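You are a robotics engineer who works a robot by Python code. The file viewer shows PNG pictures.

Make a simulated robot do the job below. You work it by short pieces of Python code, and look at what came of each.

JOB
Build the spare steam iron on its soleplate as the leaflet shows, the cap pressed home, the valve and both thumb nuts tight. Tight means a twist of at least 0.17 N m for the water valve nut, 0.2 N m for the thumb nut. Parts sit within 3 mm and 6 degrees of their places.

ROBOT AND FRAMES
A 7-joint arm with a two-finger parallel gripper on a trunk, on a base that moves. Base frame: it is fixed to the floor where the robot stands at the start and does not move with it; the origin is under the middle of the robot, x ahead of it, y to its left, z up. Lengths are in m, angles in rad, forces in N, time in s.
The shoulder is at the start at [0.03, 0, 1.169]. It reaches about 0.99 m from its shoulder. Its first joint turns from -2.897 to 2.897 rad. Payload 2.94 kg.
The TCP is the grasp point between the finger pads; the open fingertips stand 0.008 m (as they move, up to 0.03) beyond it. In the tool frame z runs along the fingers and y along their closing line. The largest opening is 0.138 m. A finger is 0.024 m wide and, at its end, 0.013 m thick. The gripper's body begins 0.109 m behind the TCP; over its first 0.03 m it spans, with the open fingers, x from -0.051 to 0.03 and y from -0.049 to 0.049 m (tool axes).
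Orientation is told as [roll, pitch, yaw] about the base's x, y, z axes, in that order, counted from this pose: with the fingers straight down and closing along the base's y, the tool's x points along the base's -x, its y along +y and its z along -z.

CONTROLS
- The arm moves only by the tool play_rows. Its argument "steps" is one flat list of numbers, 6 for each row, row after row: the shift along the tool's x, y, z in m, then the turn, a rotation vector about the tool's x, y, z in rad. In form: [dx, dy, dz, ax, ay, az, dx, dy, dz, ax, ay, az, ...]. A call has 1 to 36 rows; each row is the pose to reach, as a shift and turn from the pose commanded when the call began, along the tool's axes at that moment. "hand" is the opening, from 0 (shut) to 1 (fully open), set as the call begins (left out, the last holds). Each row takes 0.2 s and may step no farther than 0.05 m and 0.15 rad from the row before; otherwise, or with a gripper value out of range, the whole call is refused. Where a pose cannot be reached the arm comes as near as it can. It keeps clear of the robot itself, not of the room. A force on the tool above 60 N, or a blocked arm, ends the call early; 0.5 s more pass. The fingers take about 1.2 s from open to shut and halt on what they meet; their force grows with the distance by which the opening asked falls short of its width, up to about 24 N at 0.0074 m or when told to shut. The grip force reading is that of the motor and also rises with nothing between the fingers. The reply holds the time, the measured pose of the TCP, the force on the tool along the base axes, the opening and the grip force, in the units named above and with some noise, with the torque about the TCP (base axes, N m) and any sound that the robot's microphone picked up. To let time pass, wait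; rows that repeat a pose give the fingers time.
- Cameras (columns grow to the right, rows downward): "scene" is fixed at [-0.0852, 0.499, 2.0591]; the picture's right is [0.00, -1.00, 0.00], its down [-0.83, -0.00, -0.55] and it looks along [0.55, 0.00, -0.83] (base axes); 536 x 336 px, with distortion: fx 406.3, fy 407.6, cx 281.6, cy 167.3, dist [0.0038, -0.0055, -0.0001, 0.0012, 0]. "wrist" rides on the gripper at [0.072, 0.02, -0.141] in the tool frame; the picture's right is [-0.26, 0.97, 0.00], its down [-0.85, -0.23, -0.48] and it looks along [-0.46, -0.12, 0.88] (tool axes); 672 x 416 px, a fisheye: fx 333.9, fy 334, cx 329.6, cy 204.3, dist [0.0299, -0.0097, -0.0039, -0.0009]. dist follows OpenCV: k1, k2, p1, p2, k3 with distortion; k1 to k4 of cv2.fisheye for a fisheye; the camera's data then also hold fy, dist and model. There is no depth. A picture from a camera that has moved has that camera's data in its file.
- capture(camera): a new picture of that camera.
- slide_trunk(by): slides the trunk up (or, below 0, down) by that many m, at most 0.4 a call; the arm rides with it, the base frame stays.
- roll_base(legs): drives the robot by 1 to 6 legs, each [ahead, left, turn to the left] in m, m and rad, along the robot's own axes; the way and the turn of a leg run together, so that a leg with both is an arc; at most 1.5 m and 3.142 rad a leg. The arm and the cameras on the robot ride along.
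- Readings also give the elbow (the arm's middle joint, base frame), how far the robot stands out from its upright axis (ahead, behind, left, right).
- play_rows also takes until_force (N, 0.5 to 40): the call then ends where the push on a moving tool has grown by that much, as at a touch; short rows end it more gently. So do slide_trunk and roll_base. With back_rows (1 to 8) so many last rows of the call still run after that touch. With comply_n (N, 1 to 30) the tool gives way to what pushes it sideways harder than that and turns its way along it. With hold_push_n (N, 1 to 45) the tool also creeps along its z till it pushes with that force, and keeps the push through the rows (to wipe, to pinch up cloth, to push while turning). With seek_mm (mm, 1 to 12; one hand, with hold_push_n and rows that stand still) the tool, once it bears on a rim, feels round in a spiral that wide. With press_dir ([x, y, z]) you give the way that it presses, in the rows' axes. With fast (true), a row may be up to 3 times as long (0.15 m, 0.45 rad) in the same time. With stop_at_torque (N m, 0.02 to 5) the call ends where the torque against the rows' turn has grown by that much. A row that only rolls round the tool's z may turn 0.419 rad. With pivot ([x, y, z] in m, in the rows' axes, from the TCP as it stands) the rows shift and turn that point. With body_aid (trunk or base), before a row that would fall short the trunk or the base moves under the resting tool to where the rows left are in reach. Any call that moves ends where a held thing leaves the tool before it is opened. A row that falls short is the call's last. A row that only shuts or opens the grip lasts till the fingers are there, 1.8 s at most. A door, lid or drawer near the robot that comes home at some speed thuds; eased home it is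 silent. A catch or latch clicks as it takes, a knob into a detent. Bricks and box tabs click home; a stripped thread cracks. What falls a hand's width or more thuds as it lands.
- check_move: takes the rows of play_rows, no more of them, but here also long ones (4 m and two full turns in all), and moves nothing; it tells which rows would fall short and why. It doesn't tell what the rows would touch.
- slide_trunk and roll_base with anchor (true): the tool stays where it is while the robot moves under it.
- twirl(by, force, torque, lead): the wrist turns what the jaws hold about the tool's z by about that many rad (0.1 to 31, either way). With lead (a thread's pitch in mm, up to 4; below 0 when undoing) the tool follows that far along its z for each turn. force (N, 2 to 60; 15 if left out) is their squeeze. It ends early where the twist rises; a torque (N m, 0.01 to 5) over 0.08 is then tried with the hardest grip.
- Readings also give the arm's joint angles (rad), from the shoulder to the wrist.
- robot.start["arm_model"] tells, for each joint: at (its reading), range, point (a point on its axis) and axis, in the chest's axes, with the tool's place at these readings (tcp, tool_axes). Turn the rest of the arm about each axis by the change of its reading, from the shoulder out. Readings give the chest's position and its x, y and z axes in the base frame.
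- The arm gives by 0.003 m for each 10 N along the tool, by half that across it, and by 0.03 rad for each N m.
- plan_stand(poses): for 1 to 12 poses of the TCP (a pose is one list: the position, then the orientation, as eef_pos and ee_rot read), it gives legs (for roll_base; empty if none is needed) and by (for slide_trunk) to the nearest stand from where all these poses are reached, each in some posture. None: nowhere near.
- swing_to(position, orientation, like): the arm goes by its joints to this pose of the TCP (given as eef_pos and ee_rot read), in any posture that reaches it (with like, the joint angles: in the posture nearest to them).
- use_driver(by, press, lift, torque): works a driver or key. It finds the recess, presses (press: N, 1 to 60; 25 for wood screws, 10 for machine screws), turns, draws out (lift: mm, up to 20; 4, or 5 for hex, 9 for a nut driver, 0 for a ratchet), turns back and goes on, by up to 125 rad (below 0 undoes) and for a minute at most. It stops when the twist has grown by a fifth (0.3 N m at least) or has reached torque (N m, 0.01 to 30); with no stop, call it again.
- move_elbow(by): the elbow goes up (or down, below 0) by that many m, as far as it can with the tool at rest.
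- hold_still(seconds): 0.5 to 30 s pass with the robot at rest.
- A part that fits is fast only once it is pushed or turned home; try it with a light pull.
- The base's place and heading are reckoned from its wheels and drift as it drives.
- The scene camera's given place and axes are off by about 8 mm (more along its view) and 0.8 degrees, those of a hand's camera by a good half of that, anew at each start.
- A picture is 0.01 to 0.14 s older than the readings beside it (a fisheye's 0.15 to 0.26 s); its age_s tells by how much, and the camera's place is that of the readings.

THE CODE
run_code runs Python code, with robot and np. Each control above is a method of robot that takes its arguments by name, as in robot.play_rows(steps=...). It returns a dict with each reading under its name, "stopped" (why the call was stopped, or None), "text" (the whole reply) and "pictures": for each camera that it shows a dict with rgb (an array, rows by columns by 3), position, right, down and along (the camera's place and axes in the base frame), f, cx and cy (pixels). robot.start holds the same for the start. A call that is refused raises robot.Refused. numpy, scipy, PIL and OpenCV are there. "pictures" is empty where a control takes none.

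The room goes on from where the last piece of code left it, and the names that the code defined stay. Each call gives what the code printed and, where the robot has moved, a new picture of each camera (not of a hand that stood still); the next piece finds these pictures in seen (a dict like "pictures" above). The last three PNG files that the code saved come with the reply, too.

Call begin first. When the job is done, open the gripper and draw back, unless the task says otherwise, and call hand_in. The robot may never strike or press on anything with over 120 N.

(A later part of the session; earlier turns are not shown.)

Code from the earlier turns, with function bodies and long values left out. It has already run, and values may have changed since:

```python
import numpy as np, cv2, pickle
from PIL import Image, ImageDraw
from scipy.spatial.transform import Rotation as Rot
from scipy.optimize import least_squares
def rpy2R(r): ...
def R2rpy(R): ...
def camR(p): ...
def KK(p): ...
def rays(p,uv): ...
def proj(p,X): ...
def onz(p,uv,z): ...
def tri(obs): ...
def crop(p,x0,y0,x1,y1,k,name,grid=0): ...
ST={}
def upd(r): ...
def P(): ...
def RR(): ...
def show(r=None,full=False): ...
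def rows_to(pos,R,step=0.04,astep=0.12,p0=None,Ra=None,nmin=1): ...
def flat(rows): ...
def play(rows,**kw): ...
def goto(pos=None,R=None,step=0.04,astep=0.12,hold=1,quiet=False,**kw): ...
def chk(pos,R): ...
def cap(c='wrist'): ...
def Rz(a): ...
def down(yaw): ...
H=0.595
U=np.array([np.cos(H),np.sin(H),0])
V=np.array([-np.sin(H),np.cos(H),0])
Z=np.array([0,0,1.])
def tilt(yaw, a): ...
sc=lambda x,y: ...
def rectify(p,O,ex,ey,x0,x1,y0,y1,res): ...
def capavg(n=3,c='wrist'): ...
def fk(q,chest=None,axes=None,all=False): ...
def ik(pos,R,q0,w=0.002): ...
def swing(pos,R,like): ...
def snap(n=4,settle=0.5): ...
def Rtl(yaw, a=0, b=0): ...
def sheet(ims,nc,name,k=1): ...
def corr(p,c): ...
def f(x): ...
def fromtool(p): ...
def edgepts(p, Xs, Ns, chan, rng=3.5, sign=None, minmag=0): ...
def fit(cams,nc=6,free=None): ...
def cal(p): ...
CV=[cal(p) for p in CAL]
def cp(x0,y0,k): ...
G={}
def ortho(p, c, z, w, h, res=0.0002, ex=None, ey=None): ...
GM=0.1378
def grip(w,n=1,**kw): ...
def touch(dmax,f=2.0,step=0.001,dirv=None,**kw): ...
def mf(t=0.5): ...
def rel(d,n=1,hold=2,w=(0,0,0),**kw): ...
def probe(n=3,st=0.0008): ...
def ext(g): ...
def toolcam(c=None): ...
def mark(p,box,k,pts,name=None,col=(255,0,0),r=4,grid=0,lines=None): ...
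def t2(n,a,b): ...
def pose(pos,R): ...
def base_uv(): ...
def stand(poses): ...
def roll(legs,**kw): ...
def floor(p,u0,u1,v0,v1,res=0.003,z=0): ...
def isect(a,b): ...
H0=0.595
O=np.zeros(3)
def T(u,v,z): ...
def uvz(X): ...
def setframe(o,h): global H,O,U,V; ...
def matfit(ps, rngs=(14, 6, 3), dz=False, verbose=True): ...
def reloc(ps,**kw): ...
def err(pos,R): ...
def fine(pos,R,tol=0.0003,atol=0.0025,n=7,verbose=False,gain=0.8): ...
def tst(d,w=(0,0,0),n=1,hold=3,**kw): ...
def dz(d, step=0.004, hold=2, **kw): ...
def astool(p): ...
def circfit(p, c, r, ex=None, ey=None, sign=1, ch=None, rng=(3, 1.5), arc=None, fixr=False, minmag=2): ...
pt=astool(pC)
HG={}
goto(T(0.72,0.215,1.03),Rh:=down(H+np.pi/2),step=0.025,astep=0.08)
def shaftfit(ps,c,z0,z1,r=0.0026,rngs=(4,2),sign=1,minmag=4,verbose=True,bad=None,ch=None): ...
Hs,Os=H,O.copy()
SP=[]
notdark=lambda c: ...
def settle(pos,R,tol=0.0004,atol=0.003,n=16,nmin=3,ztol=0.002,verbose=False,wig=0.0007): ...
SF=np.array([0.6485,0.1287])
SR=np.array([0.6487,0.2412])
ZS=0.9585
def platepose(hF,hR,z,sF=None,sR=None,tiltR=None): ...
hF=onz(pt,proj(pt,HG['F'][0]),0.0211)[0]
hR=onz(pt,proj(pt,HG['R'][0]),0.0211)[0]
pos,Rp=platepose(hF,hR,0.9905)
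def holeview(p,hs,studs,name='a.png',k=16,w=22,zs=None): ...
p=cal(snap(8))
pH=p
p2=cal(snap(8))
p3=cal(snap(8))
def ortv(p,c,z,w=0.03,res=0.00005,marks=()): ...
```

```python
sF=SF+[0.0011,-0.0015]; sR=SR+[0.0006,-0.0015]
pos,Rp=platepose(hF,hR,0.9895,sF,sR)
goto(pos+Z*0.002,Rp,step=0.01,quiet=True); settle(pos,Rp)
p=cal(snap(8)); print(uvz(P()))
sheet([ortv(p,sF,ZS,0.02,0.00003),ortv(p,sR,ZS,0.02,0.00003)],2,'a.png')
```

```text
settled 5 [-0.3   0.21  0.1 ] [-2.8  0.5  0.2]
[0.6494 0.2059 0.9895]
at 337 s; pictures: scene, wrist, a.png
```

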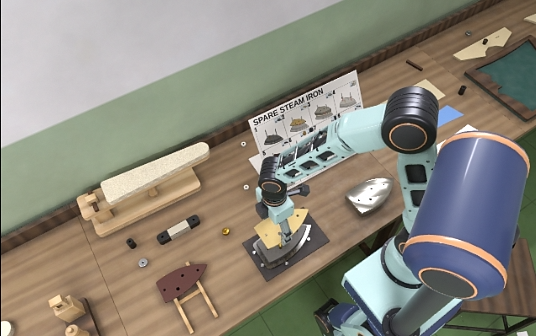

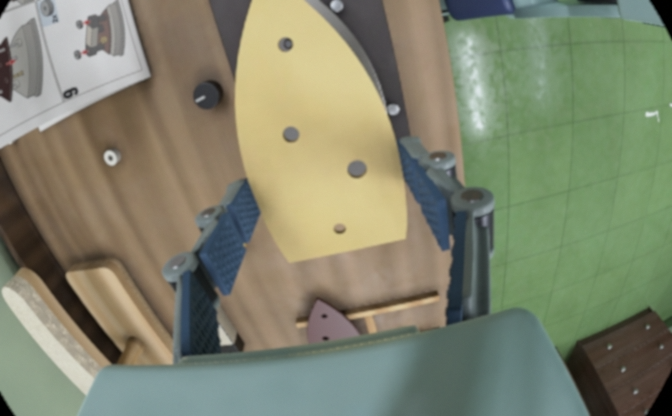

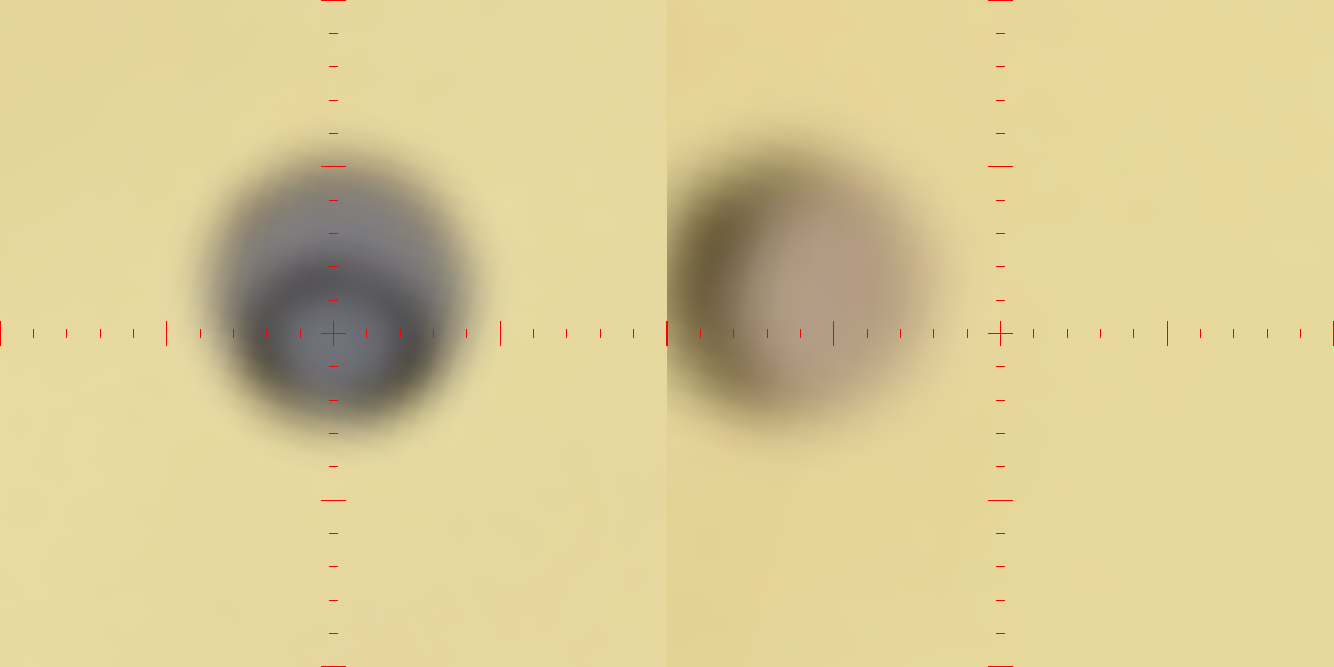

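```python
def creep(n=2,f=2,**kw):
    p0=P(); r=play([[0]*6]*n,hold_push_n=f,**kw)
    print('creep',np.round(uvz(P()),4),'d',np.round(uvz(P()+O-p0)*1000,2),'F',r.get('mean force',r['wrist_force']),'M',r['moment'],r['stopped']); return r
r=creep(3); print(mf()); print(uvz(P()))
p=cal(snap(8)); sheet([ortv(p,sF,ZS,0.02,0.00003),ortv(p,sR,ZS,0.02,0.00003)],2,'a.png')
```

```text
creep [0.6508 0.2055 0.9873] d [ 1.44 -0.36 -2.2 ] F [-0.07, 0.01, -0.23] M [0.0, -0.02, -0.02] None
[-0.07  0.2  -0.23]
[0.6506 0.2054 0.9874]
at 339 s; pictures: scene, wrist, a.png
```

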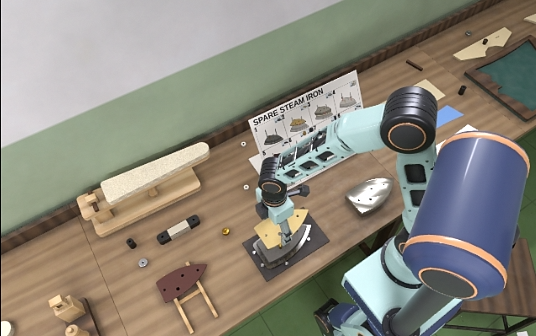

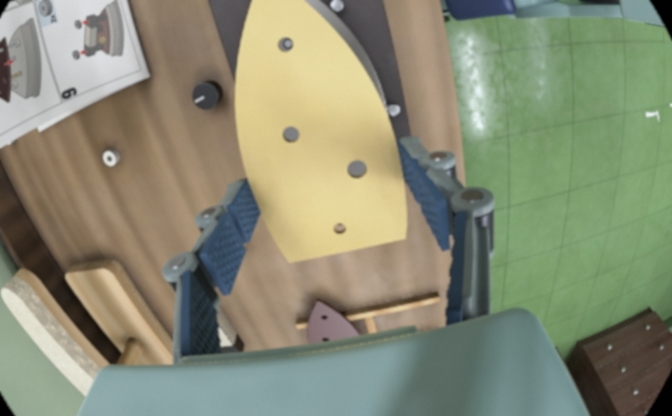

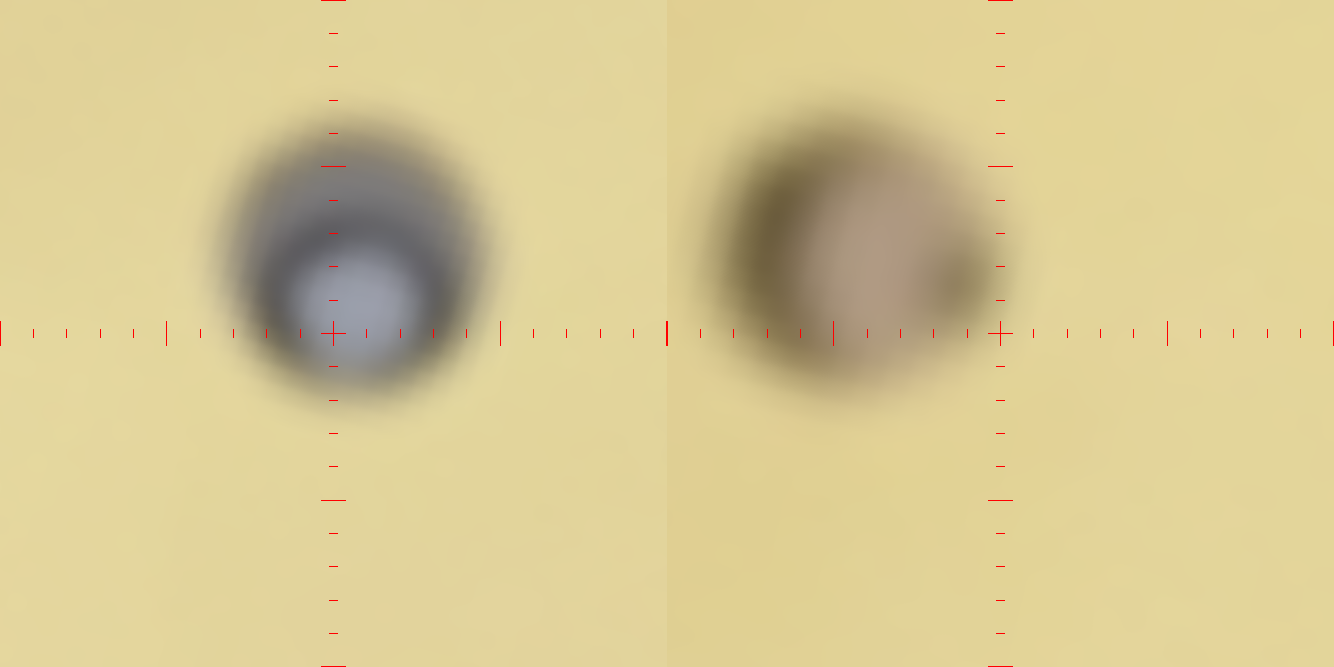

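```python
def shift(a,b,box):
    x0,y0,x1,y1=box
    A_=a['rgb'].astype(np.float32).mean(2); B_=b['rgb'].astype(np.float32).mean(2)
    w=np.array([[1,0,x0],[0,1,y0]],np.float32)
    cc,w=cv2.findTransformECC(A_[y0:y1,x0:x1],B_,w,cv2.MOTION_TRANSLATION,(3,100,1e-6),None,1)
    return np.array([w[0,2]-x0,w[1,2]-y0])
ref=p; p0=P(); R_=RR(); c0=snap(1,0)['position']
for i in range(7):
    play([[0,0,-0.004,0,0,0]]*3); play([[0,0,0.004,0,0,0]]*3)
    q=snap(4)
    print('read',np.round(R_.T@(P()-p0)*1000,2),'camread',np.round(R_.T@(q['position']-c0)*1000,2),'img px',np.round(shift(ref,q,(188,78,226,116)),2),np.round(shift(ref,q,(96,142,126,174)),2),np.round(shift(ref,q,(295,290,350,330)),2))
```

```text
read [-0.89 -0.11 -0.3 ] camread [ 0.05 -0.08 -0.4 ] img px [ 0.17 -0.07] [ 0.2  -0.13] [ 0.08 -0.21]
read [-1.66  0.33  1.6 ] camread [ 0.14 -0.03 -0.1 ] img px [0.09 0.01] [ 0.05 -0.01] [ 0.03 -0.03]
read [-0.11 -0.92 -1.1 ] camread [ 0.78 -0.44 -1.4 ] img px [ 0.34 -0.07] [ 0.51 -0.25] [ 0.09 -0.42]
read [-0.11 -0.55  0.4 ] camread [ 0.89 -0.25 -1.  ] img px [0.16 0.14] [0.26 0.01] [-0.02 -0.15]
read [-0.47 -0.2  -0.4 ] camread [ 1.28 -0.47 -0.  ] img px [0.15 0.19] [0.24 0.1 ] [-0.02 -0.07]
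read [-0.87  1.47 -0.5 ] camread [ 1.42 -0.49  0.4 ] img px [0.08 0.35] [0.07 0.3 ] [-0.01  0.15]
read [-1.83 -0.15 -0.3 ] camread [ 0.08  0.05 -1.3 ] img px [-0.17 -0.6 ] [-0.05 -0.56] [-0.26 -0.59]
at 353 s; pictures: scene, wrist
```

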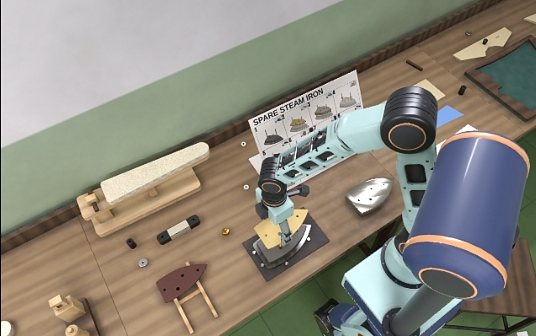

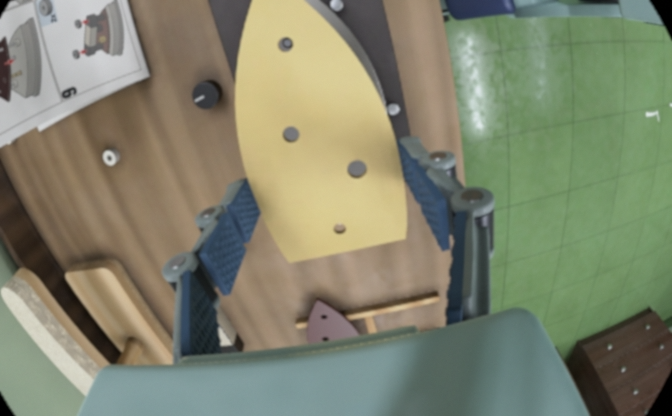

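```python
def tz(d,step=0.001,hold=0,**kw):
    n=max(1,int(np.ceil(abs(d)/step-1e-9))); rows=[[0,0,d*(i+1)/n,0,0,0] for i in range(n)]
    r=play(rows+[rows[-1]]*hold,**kw); print('tz',np.round(uvz(P()),4),'F',r.get('mean force',r['wrist_force']),'M',r['moment'],'gap',r['finger_gap'],(r['stopped'] or '')[:70]); return r
r=tz(0.009,0.0005,until_force=2.5); print(mf())
p=cal(snap(8)); sheet([ortv(p,sF,ZS,0.02,0.00003),ortv(p,sR,ZS,0.02,0.00003)],2,'a.png')
```

```text
tz [0.6495 0.2063 0.9786] F [-0.1, 0.1, -0.1] M [-0.02, 0.02, 0.02] gap 0.0882 
[-0.3   0.27 -0.32]
at 358 s; pictures: scene, wrist, a.png
```

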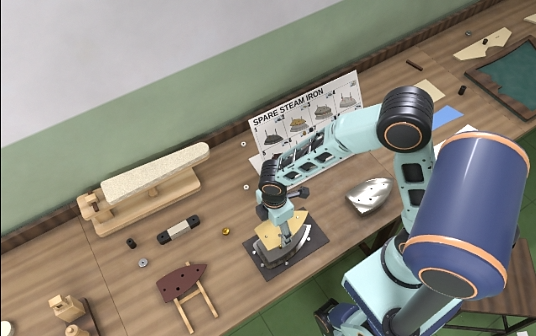

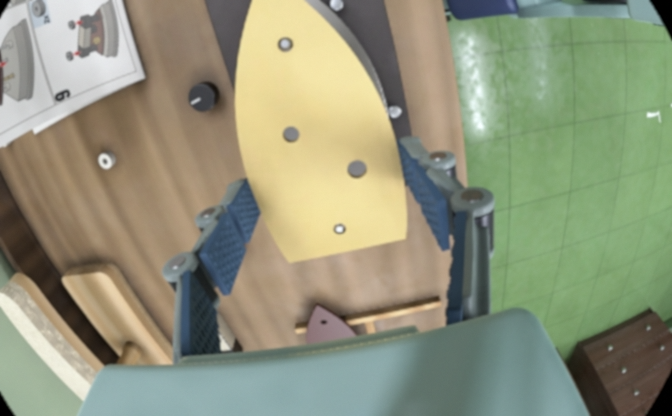

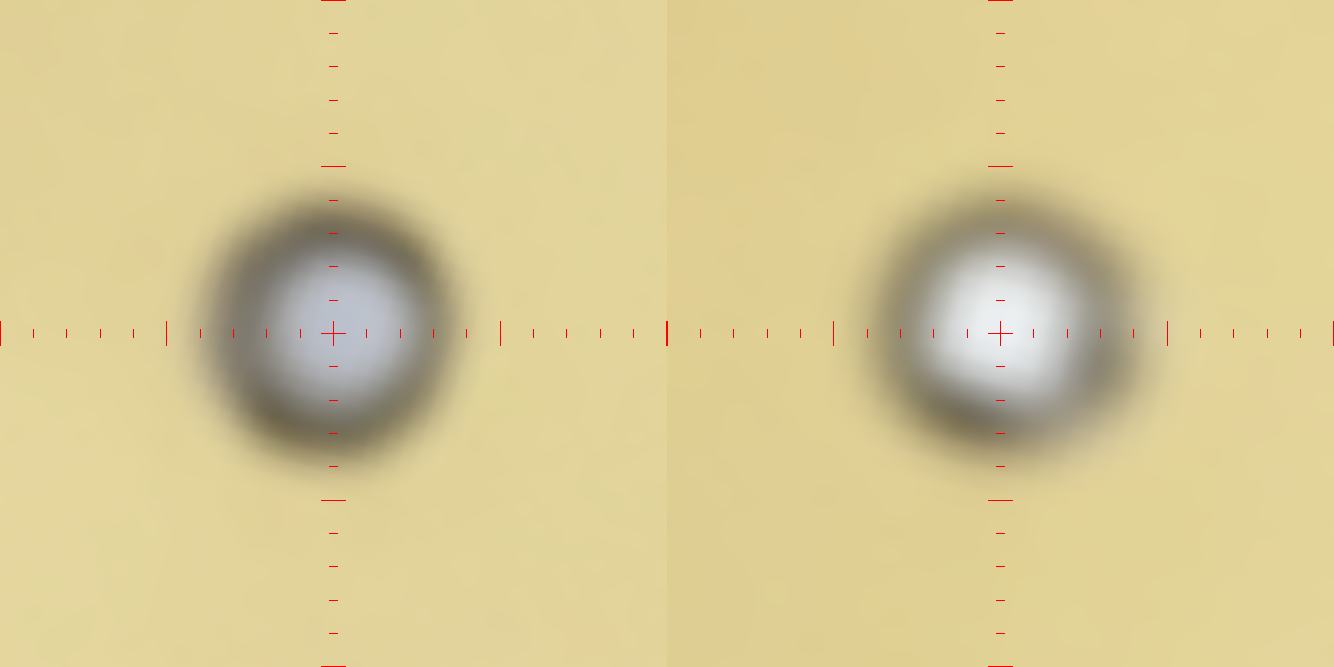

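```python
r=tz(0.052,0.002,until_force=3)
if not r['stopped']: r=tz(0.016,0.0008,until_force=3)
p=cal(snap(4)); crop(p,180,0,500,300,4,'a.png')
```

```text
tz [0.6502 0.2068 0.9266] F [0.2, -1.1, -0.4] M [0.03, -0.02, 0.0] gap 0.0882 
tz [0.6518 0.2064 0.9107] F [0.9, 0.4, 0.0] M [0.0, 0.0, -0.02] gap 0.0882
at 368 s; pictures: scene, wrist, a.png
```

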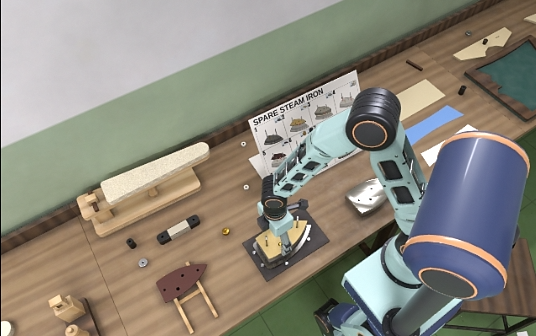

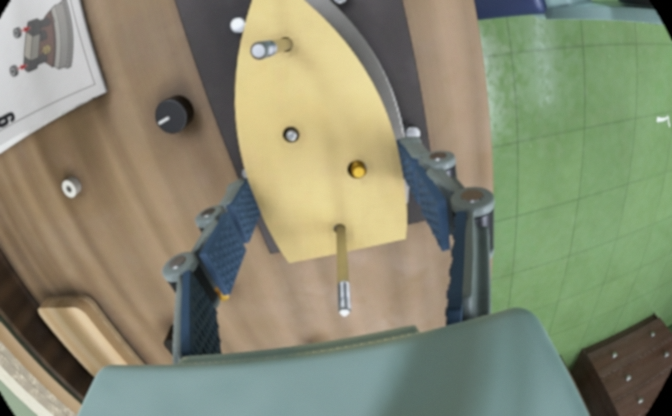

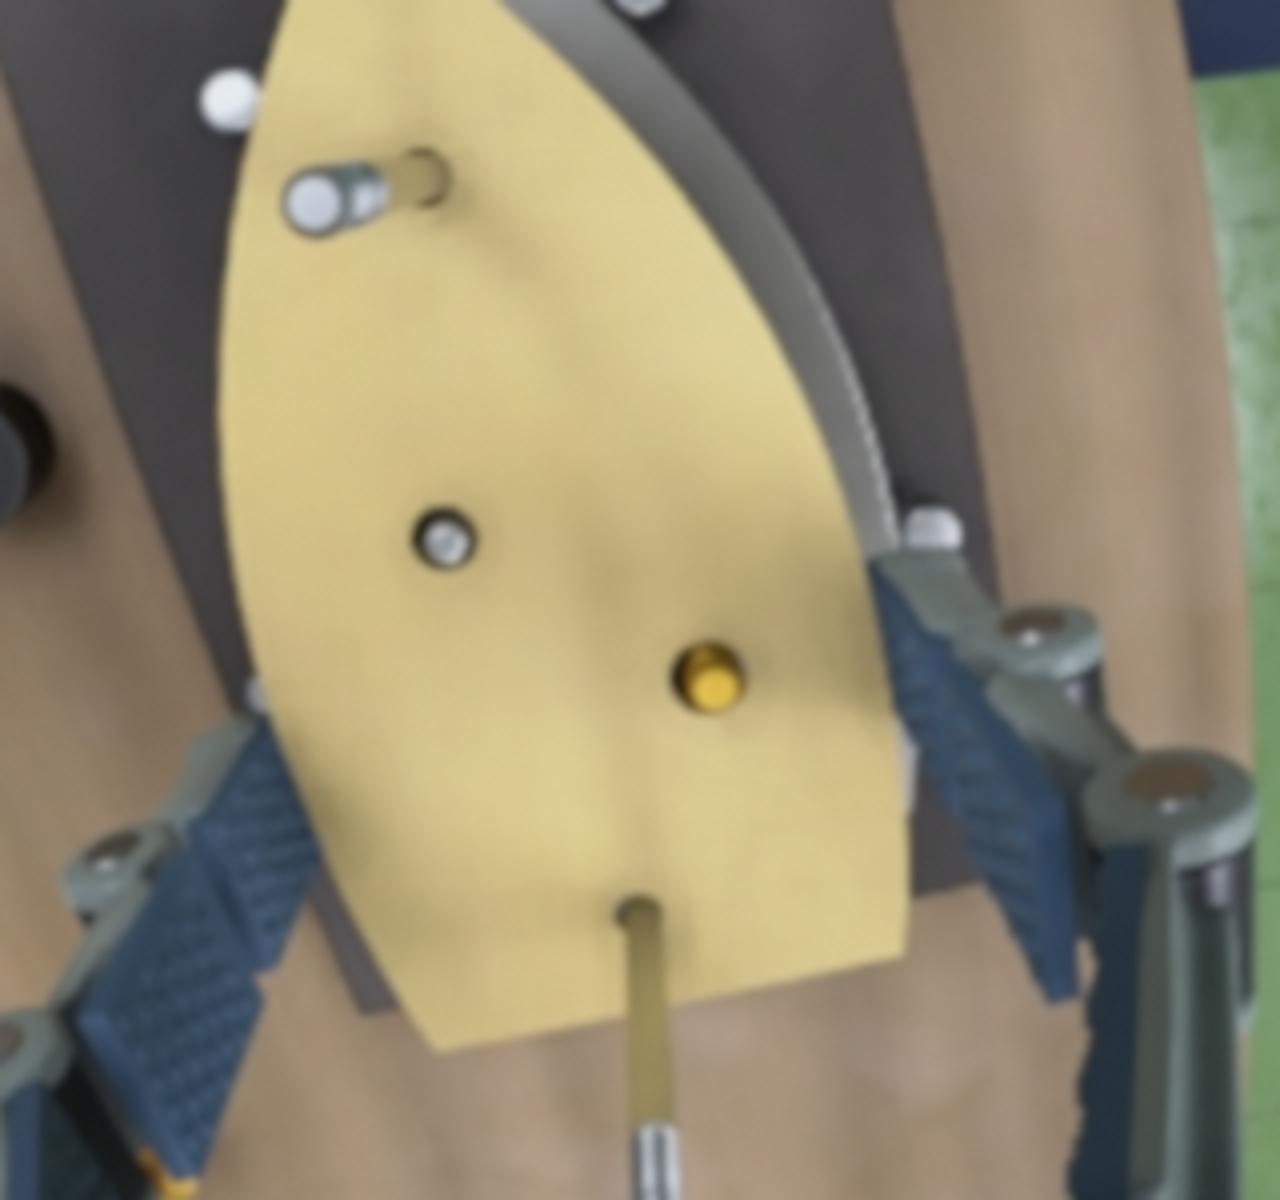

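```python
r=tz(0.022,0.002,until_force=3)
if not r['stopped']: r=tz(0.012,0.0005,until_force=3)
print(mf(),ST['moment'])
p=cal(snap(4)); crop(p,180,0,500,300,4,'a.png')
```

```text
tz [0.6513 0.2058 0.8873] F [0.0, 0.6, 0.2] M [0.01, 0.05, -0.04] gap 0.0882 
tz [0.65   0.2064 0.8846] F [-0.2, -0.4, -0.6] M [0.0, -0.06, -0.01] gap 0.0882 stopped in row 12: the force on the tool changed by as much as was ask
[-0.25  0.    0.6 ] [-0.03, -0.03, -0.02]
at 375 s; pictures: scene, wrist, a.png
```

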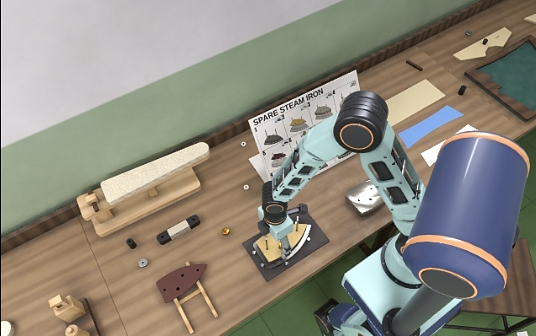

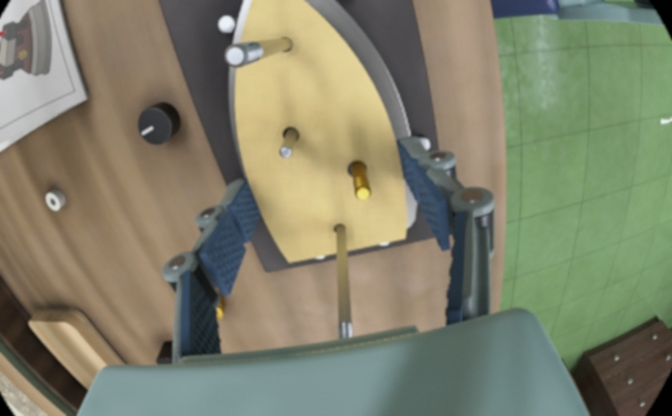

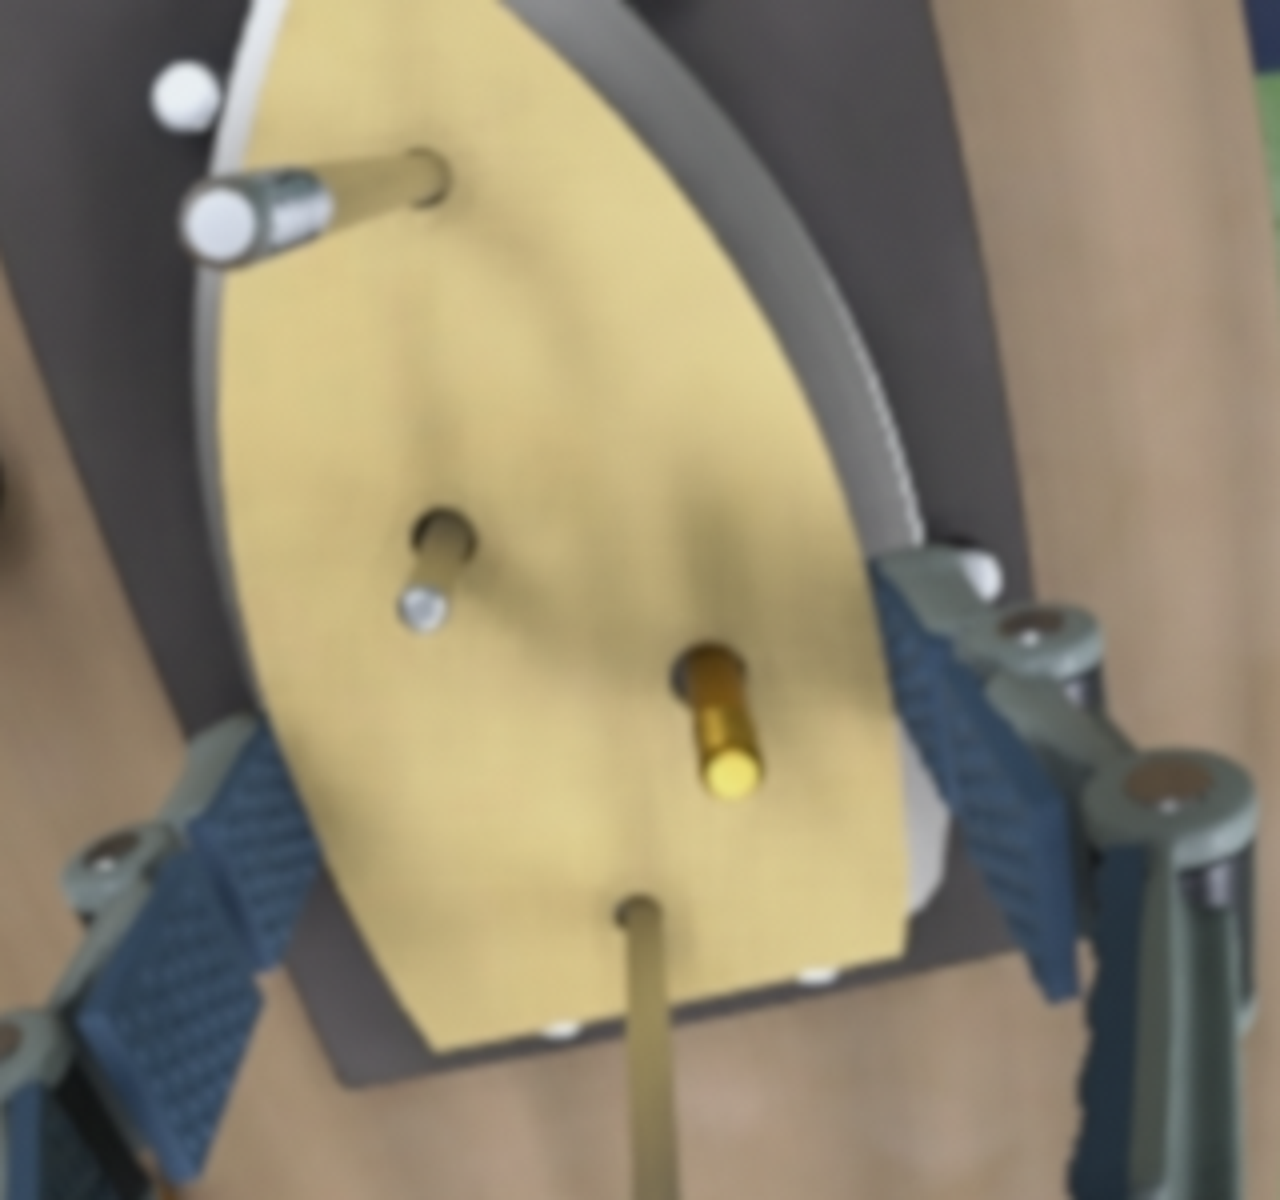

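```python
r=grip(0.11,4); show(r)
r=tz(-0.13,0.01,hold=2)
ref=snap(4); p0=P(); R_=RR()
rows=[]
for i in range(8):
    play([[0,0,0,0,0,0.05]]*3); play([[0,0,0,0,0,-0.05]]*4)
    q=snap(4)
    print('read',np.round(R_.T@(P()-p0)*1000,2),np.round(Rot.from_matrix(R_.T@RR()).as_rotvec()*1000,1),'img px',np.round(shift(ref,q,(188,70,236,116)),2),np.round(shift(ref,q,(100,135,140,174)),2),np.round(shift(ref,q,(295,280,350,320)),2),np.round(shift(ref,q,(270,50,370,150)),2))
```

```text
t 375.7 pos [0.4238, 0.5343, 0.8846] rot [-0.002, 0.0, 2.163] F [0.0, 0.0, -0.6] M [0.03, 0.0, -0.01] gap 0.1097 gf 0.1 stop None
    mean force: [0.19, 0.05, 0.33] | joints allow a turn about the tool's z of: [4.887, -3.142]
tz [0.6493 0.2065 1.0136] F [0.04, 0.22, 0.05] M [-0.01, 0.04, -0.01] gap 0.1097 
read [-0.11  0.17  0.1 ] [1. 1. 1.] img px [-0.17 -0.11] [-0.2 -0.2] [-0.25 -0.05] [-0.19 -0.18]
read [ 0.22 -0.33  0.  ] [0. 1. 5.] img px [0.43 0.61] [0.65 0.76] [1.01 0.12] [0.4  0.19]
read [ 0.22 -0.33 -0.1 ] [1. 0. 5.] img px [0.43 0.56] [0.65 0.74] [1.05 0.05] [0.35 0.1 ]
read [ 0.17 -0.25 -0.1 ] [ 2. -1.  3.] img px [0.39 0.54] [0.65 0.72] [1.11 0.  ] [0.32 0.06]
read [ 0.17 -0.25 -0.1 ] [2. 1. 3.] img px [0.38 0.51] [0.64 0.74] [ 1.1  -0.02] [0.3  0.04]
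read [ 0.08 -0.31 -0.1 ] [2. 1. 3.] img px [0.32 0.53] [0.6  0.75] [ 1.13 -0.09] [0.27 0.04]
read [ 0.03 -0.22 -0.2 ] [2. 1. 3.] img px [0.35 0.47] [0.63 0.73] [ 1.19 -0.09] [ 0.24 -0.02]
read [ 0.03 -0.22 -0.2 ] [1. 0. 4.] img px [0.29 0.48] [0.65 0.74] [ 1.22 -0.12] [ 0.21 -0.04]
at 396 s; pictures: scene, wrist
```

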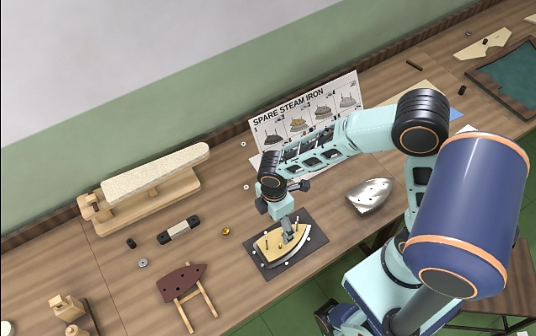

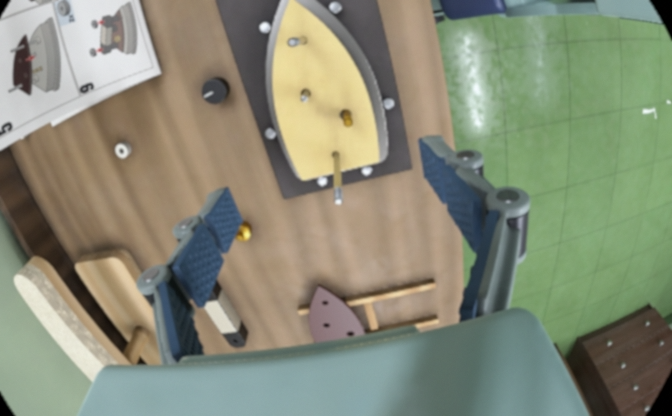

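```python
grip(GM)
CP=[]
for u,v,z,y,a_,b_ in [(0.65,-0.05,1.02,np.pi/2,0,0),(0.66,-0.25,0.95,np.pi/2,0,0),(0.66,-0.17,0.95,np.pi/2,0,0),(0.67,-0.18,0.95,0.3,0,0),(0.67,-0.12,0.97,-1.0,0,0)]:
    R_=Rtl(H+y,a_,b_); c=chk(T(u,v,z),R_)
    if 'every row' not in c: print(c); continue
    goto(T(u,v,z),R_,astep=0.14,quiet=True); CP.append(cal(snap())); print(uvz(P()),ST['joint angles'])
sheet(CP[1:],2,'a.png',1.3)
```

```text
[ 0.6516 -0.051   1.0212] [0.26, 0.01, 0.152, 2.395, -0.003, 0.737, -1.669]
[ 0.6608 -0.2515  0.9512] [0.616, 0.36, -0.038, 2.194, 0.017, 0.586, -2.224]
[ 0.6589 -0.1692  0.9484] [0.463, 0.279, 0.0, 2.337, 0.007, 0.522, -2.026]
[ 0.6695 -0.1784  0.9501] [0.234, 0.314, -0.264, 2.288, 0.155, 0.553, -0.911]
[ 0.6709 -0.1198  0.9698] [-0.18, 0.243, -0.531, 2.346, 0.215, 0.595, 0.499]
at 409 s; pictures: scene, wrist, a.png
```

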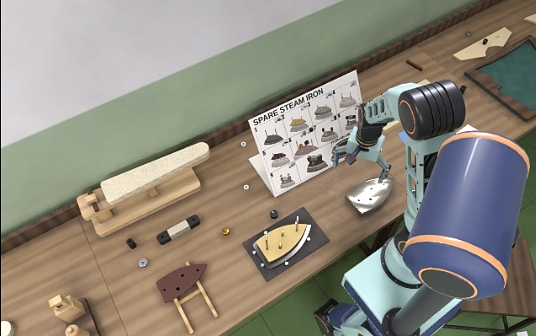

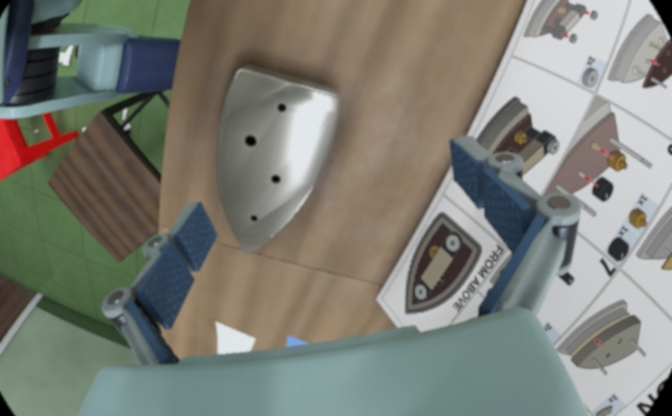

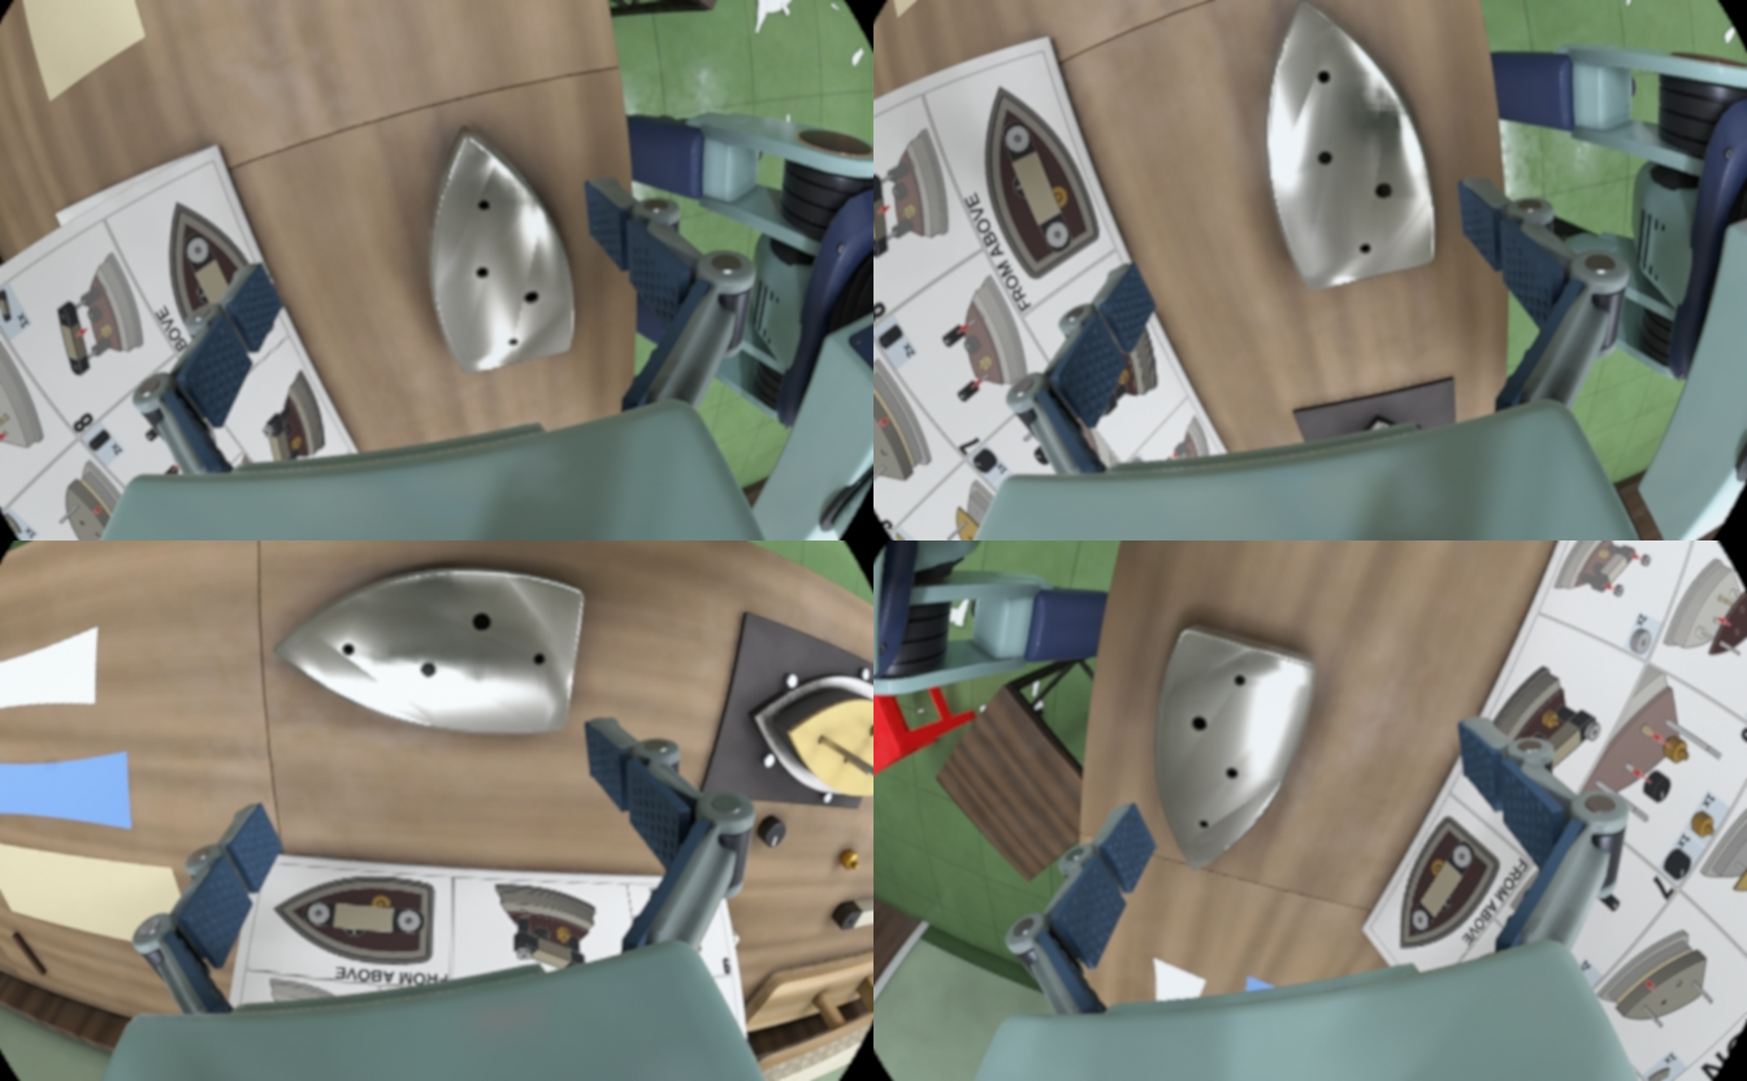

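```python
def darkblob(p,uv,w=7):
    im=p['rgb'].astype(float).mean(2); c=np.array(uv,float)
    for _ in range(4):
        x0,y0=int(round(c[0])),int(round(c[1])); s_=im[y0-w:y0+w+1,x0-w:x0+w+1]; yy,xx=np.mgrid[y0-w:y0+w+1,x0-w:x0+w+1]
        ring=np.hypot(xx-c[0],yy-c[1])>w-1
        A_=np.c_[np.ones(ring.sum()),xx[ring]-x0,yy[ring]-y0]; co=np.linalg.lstsq(A_,s_[ring],rcond=None)[0]; bg=co[0]+co[1]*(xx-x0)+co[2]*(yy-y0)
        m=np.clip(1-s_/bg-0.25,0,None); c=np.array([(m*xx).sum(),(m*yy).sum()])/m.sum()
    return c
hp={'F':[(484,204),(1323,76),(348,649),(1203,824)],'K':[(482,272),(1325,158),(428,669),(1231,773)],'V':[(531,297),(1383,190),(481,621),(1199,723)],'R':[(513,341),(1365,248),(539,659),(1239,680)]}
CH={}
for n,v in hp.items():
    ob=[(CP[i+1],darkblob(CP[i+1],((x/1.3)%672,(y/1.3)%416),9 if n=='V' else 7)) for i,(x,y) in enumerate(v)]
    X,e=tri(ob); CH[n]=X; print(n,uvz(X),np.ravel(e))
print(np.linalg.norm(CH['F']-CH['R']))
zc=np.mean([x[2] for x in CH.values()])
sheet([ortho(CP[i],(0.63,-0.17),zc,0.24,0.14,0.0002) for i in (2,3)],1,'a.png')
```

```text
F [ 0.6287 -0.2254  0.8462] [-0.1 -0.3  0.5  0.1 -0.1  1.2 -0.6 -0.4]
K [ 0.6395 -0.1777  0.8463] [-0.1 -0.7  0.7  0.4 -0.1  1.6 -0.8 -0.3]
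V [ 0.6089 -0.1485  0.8463] [-0.3 -0.8  0.8  0.4  0.2  1.7 -0.9 -0.2]
R [ 0.6279 -0.1119  0.8469] [-0.2 -0.9  0.7  0.3  0.3  1.9 -1.  -0.2]
0.11357012847563658
at 409 s; pictures: a.png
```

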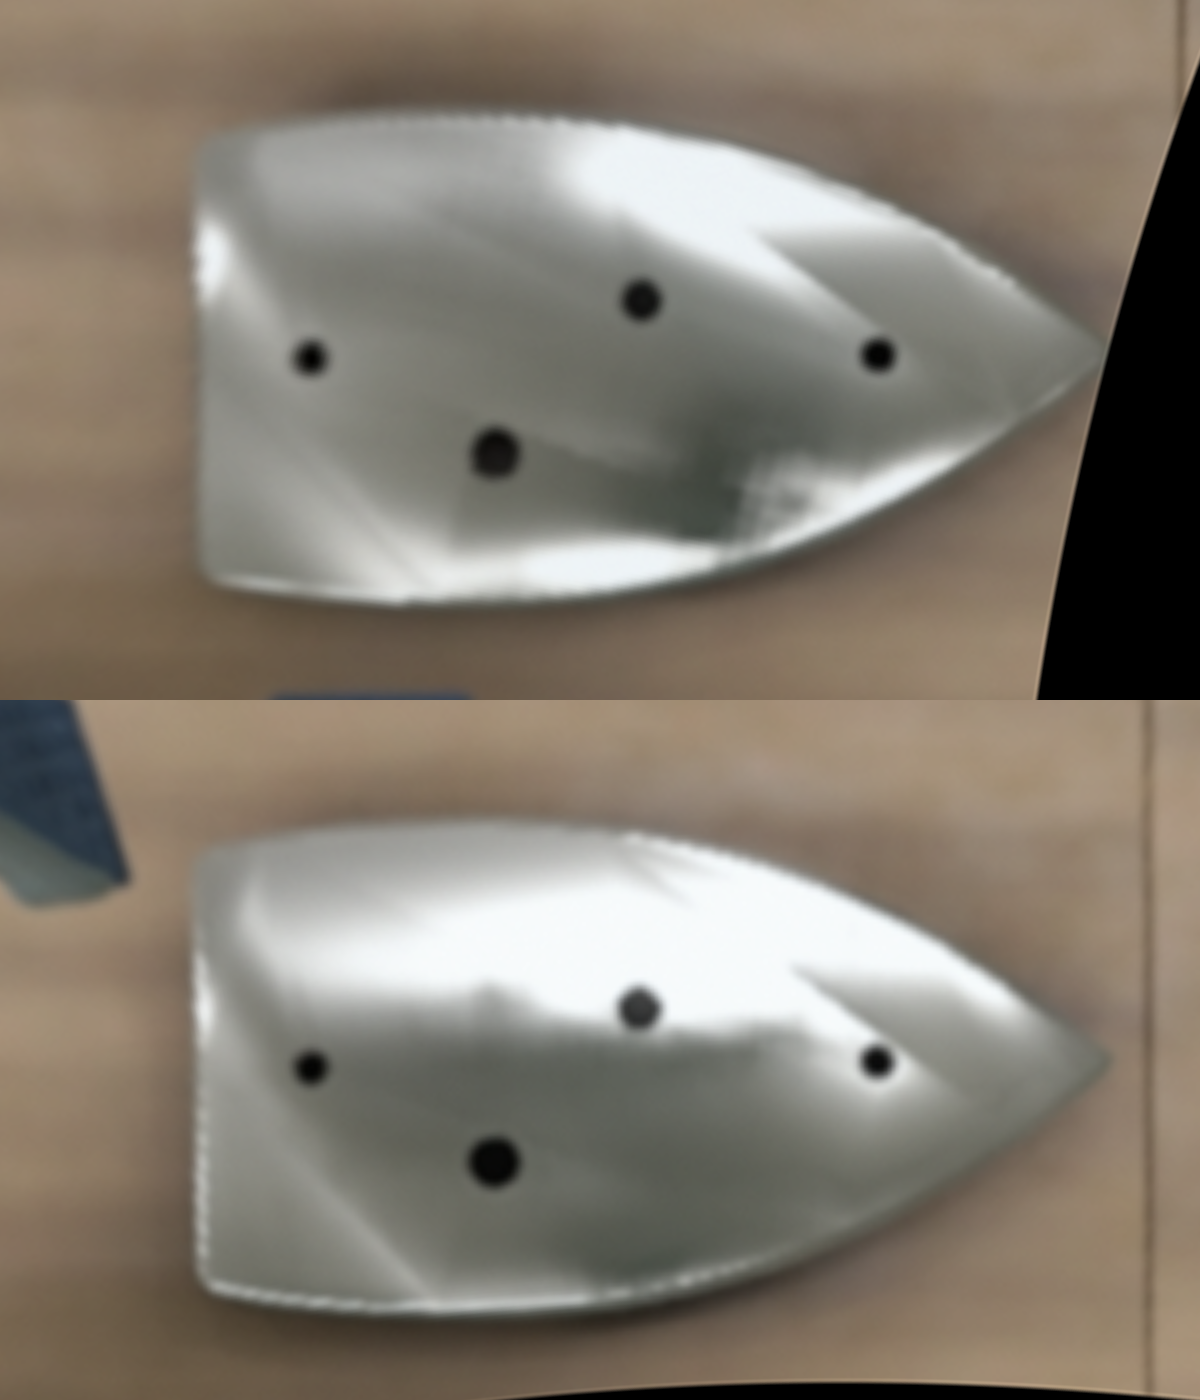

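```python
def settle(pos,R,n=6,atol=0.003,wig=0.0008,verbose=False):
    pos=np.array(pos,float); sg=1; off=0.
    for k in range(1,7):
        d,w=err(pos,R)
        if np.linalg.norm(w)<atol: break
        Ra=RR(); r=play([list(np.r_[Ra.T@d/min(k,2),Ra.T@w*(0.9 if k==1 else 0.6)])]*4)
        if r['stopped']: show(r); return
    res=[]
    for k in range(1,n+1):
        d,w=err(pos+Z*off,R); res.append(np.round(uvz(d+O)*1000,1).tolist())
        Ra=RR(); new=wig*sg if k<n else 0; sg=-sg; c=Ra.T@(d/k+Z*(new-off)); off=new
        r=play([list(np.r_[c,0,0,0])]*3)
        if r['stopped']: show(r); return
    d,w=err(pos,R); print('settled; rot err',np.round(w*1000,1),'res',res if verbose else np.round(np.mean(res[2:],0),2))
Rc_=down(H+np.pi/2+0.006)
goto(T(0.66,-0.14,0.97),down(H+0.5),astep=0.14,quiet=True)
grip(0.122)
goto(T(0.6285,-0.146,0.92),Rc_,astep=0.14,quiet=True)
settle(T(0.6285,-0.146,0.885),Rc_,n=4) if not goto(T(0.6285,-0.146,0.885),Rc_,step=0.01,quiet=True)['stopped'] else None
r=tz(0.029,0.003,until_force=4)
p=cal(snap()); Image.fromarray(ortho(p,(0.63,-0.17),0.8485,0.24,0.16,0.0002)).save('a.png'); print(ST['joint angles'])
```

```text
settled; rot err [ 2.5 -1.9  2.5] res [-0.9   0.5   0.05]
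tz [ 0.6292 -0.1469  0.8558] F [0.3, 0.0, -0.4] M [0.03, 0.0, 0.01] gap 0.1222 
[0.421, 0.513, -0.017, 2.454, 0.042, 0.176, -2.037]
at 427 s; pictures: scene, wrist, a.png
```

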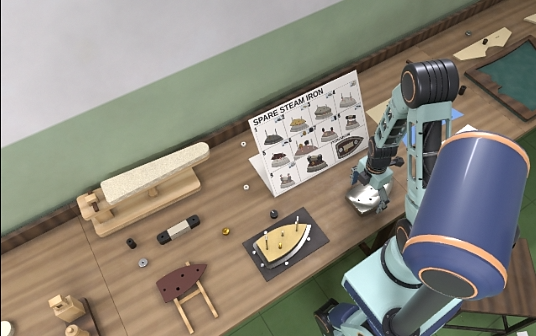

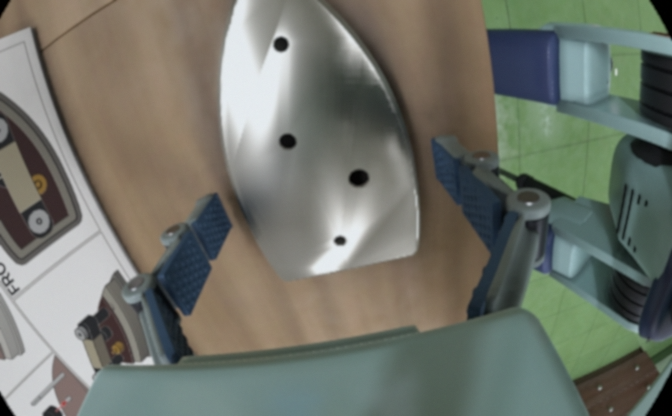

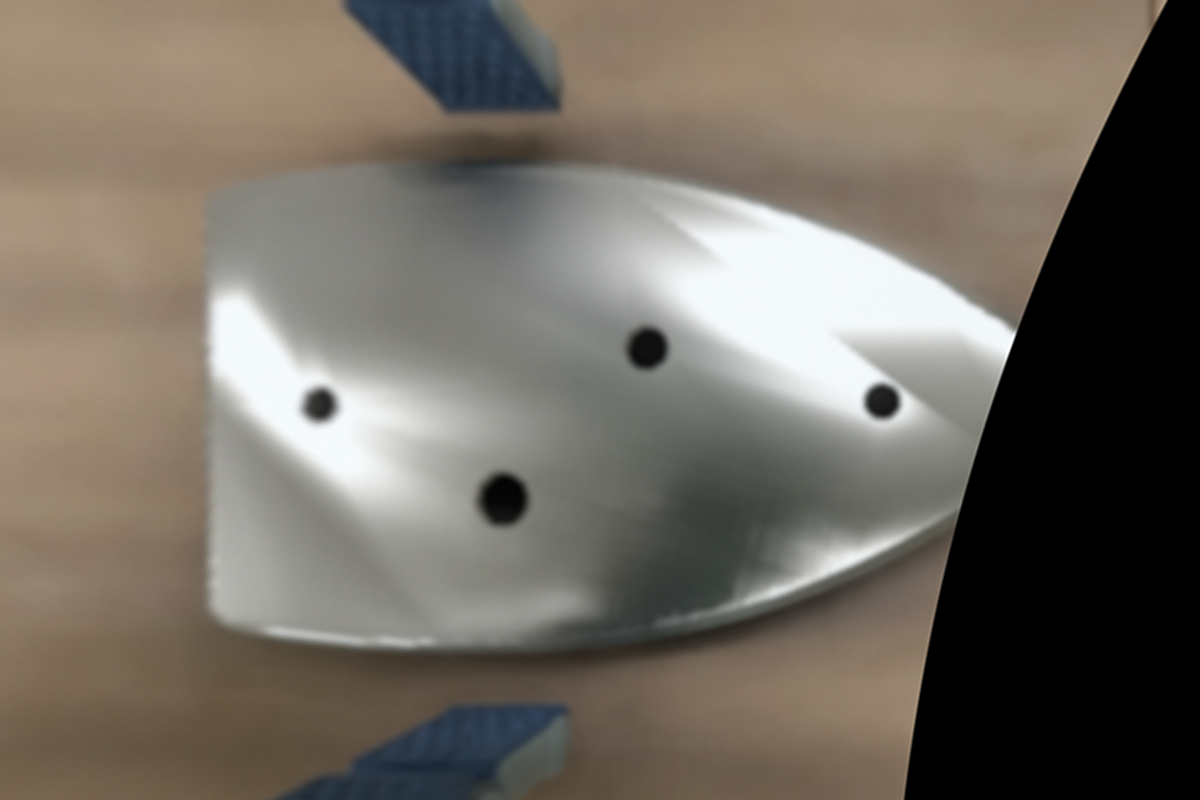

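```python
def holes(p,uvF,uvR,spacing=0.1125,r=0.0036,z0=0.007,sign=1,ch=None):
    q=astool(p); z=z0
    for _ in range(3):
        a=circfit(q,onz(q,uvF,z)[0],r,sign=sign,ch=ch); b=circfit(q,onz(q,uvR,z)[0],r,sign=sign,ch=ch)
        uvF=proj(q,a[0])[0]; uvR=proj(q,b[0])[0]
        zc_=q['position'][2]; z=zc_+(z-zc_)*spacing/np.linalg.norm(a[0]-b[0])
    hF=onz(q,uvF,z)[0]; hR=onz(q,uvR,z)[0]; print('holes',hF,hR,'r',round(a[1]*1000,2),round(b[1]*1000,2),'rms',a[2],b[2],'px',uvF,uvR); return hF,hR
lg=lambda im:np.log(im.mean(2)+8)*60
holes(p,(281,44),(340,240),ch=lg)
F0=mf(1.0)
r=grip(0.08,5); show(r)
pA=snap(); holes(pA,(281,44),(340,240),ch=lg)
r=tz(-0.012,0.002,hold=2)
r=tz(-0.05,0.005,hold=2); print(mf(1.0)-F0,ST['moment'])
pB=snap(); hF,hR=holes(pB,(281,44),(340,240),ch=lg)
```

```text
holes [ 0.0795 -0.0003  0.0073] [-0.033   0.      0.0073] r 3.0 2.68 rms 0.03 0.1 px [280.4782  44.0256] [339.7086 240.4693]
t 429.5 pos [0.6031, 0.2291, 0.8559] rot [-0.005, -0.005, 2.164] F [-0.6, -0.7, 0.7] M [0.11, -0.05, -0.01] gap 0.0997 gf 24.0 stop None
    mean force: [-0.23, 0.03, 0.4] | joints allow a turn about the tool's z of: [6.283, -2.269]
holes [ 0.0795 -0.0003  0.0075] [-0.033   0.0003  0.0075] r 3.03 2.85 rms 0.03 0.07 px [280.6011  43.8973] [340.0739 240.0636]
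tz [ 0.6293 -0.1466  0.8691] F [0.33, -0.21, -1.47] M [0.03, 0.02, -0.02] gap 0.0997 
tz [ 0.6274 -0.1466  0.9189] F [0.14, -0.26, -1.54] M [0.04, 0.01, 0.0] gap 0.0997 
[-0.15 -0.29 -1.31] [0.04, 0.03, 0.0]
holes [ 0.0795 -0.0002  0.0075] [-0.0329  0.0003  0.0075] r 3.49 3.44 rms 0.04 0.08 px [280.6548  43.837 ] [340.0603 240.1137]
at 436 s; pictures: scene, wrist
```

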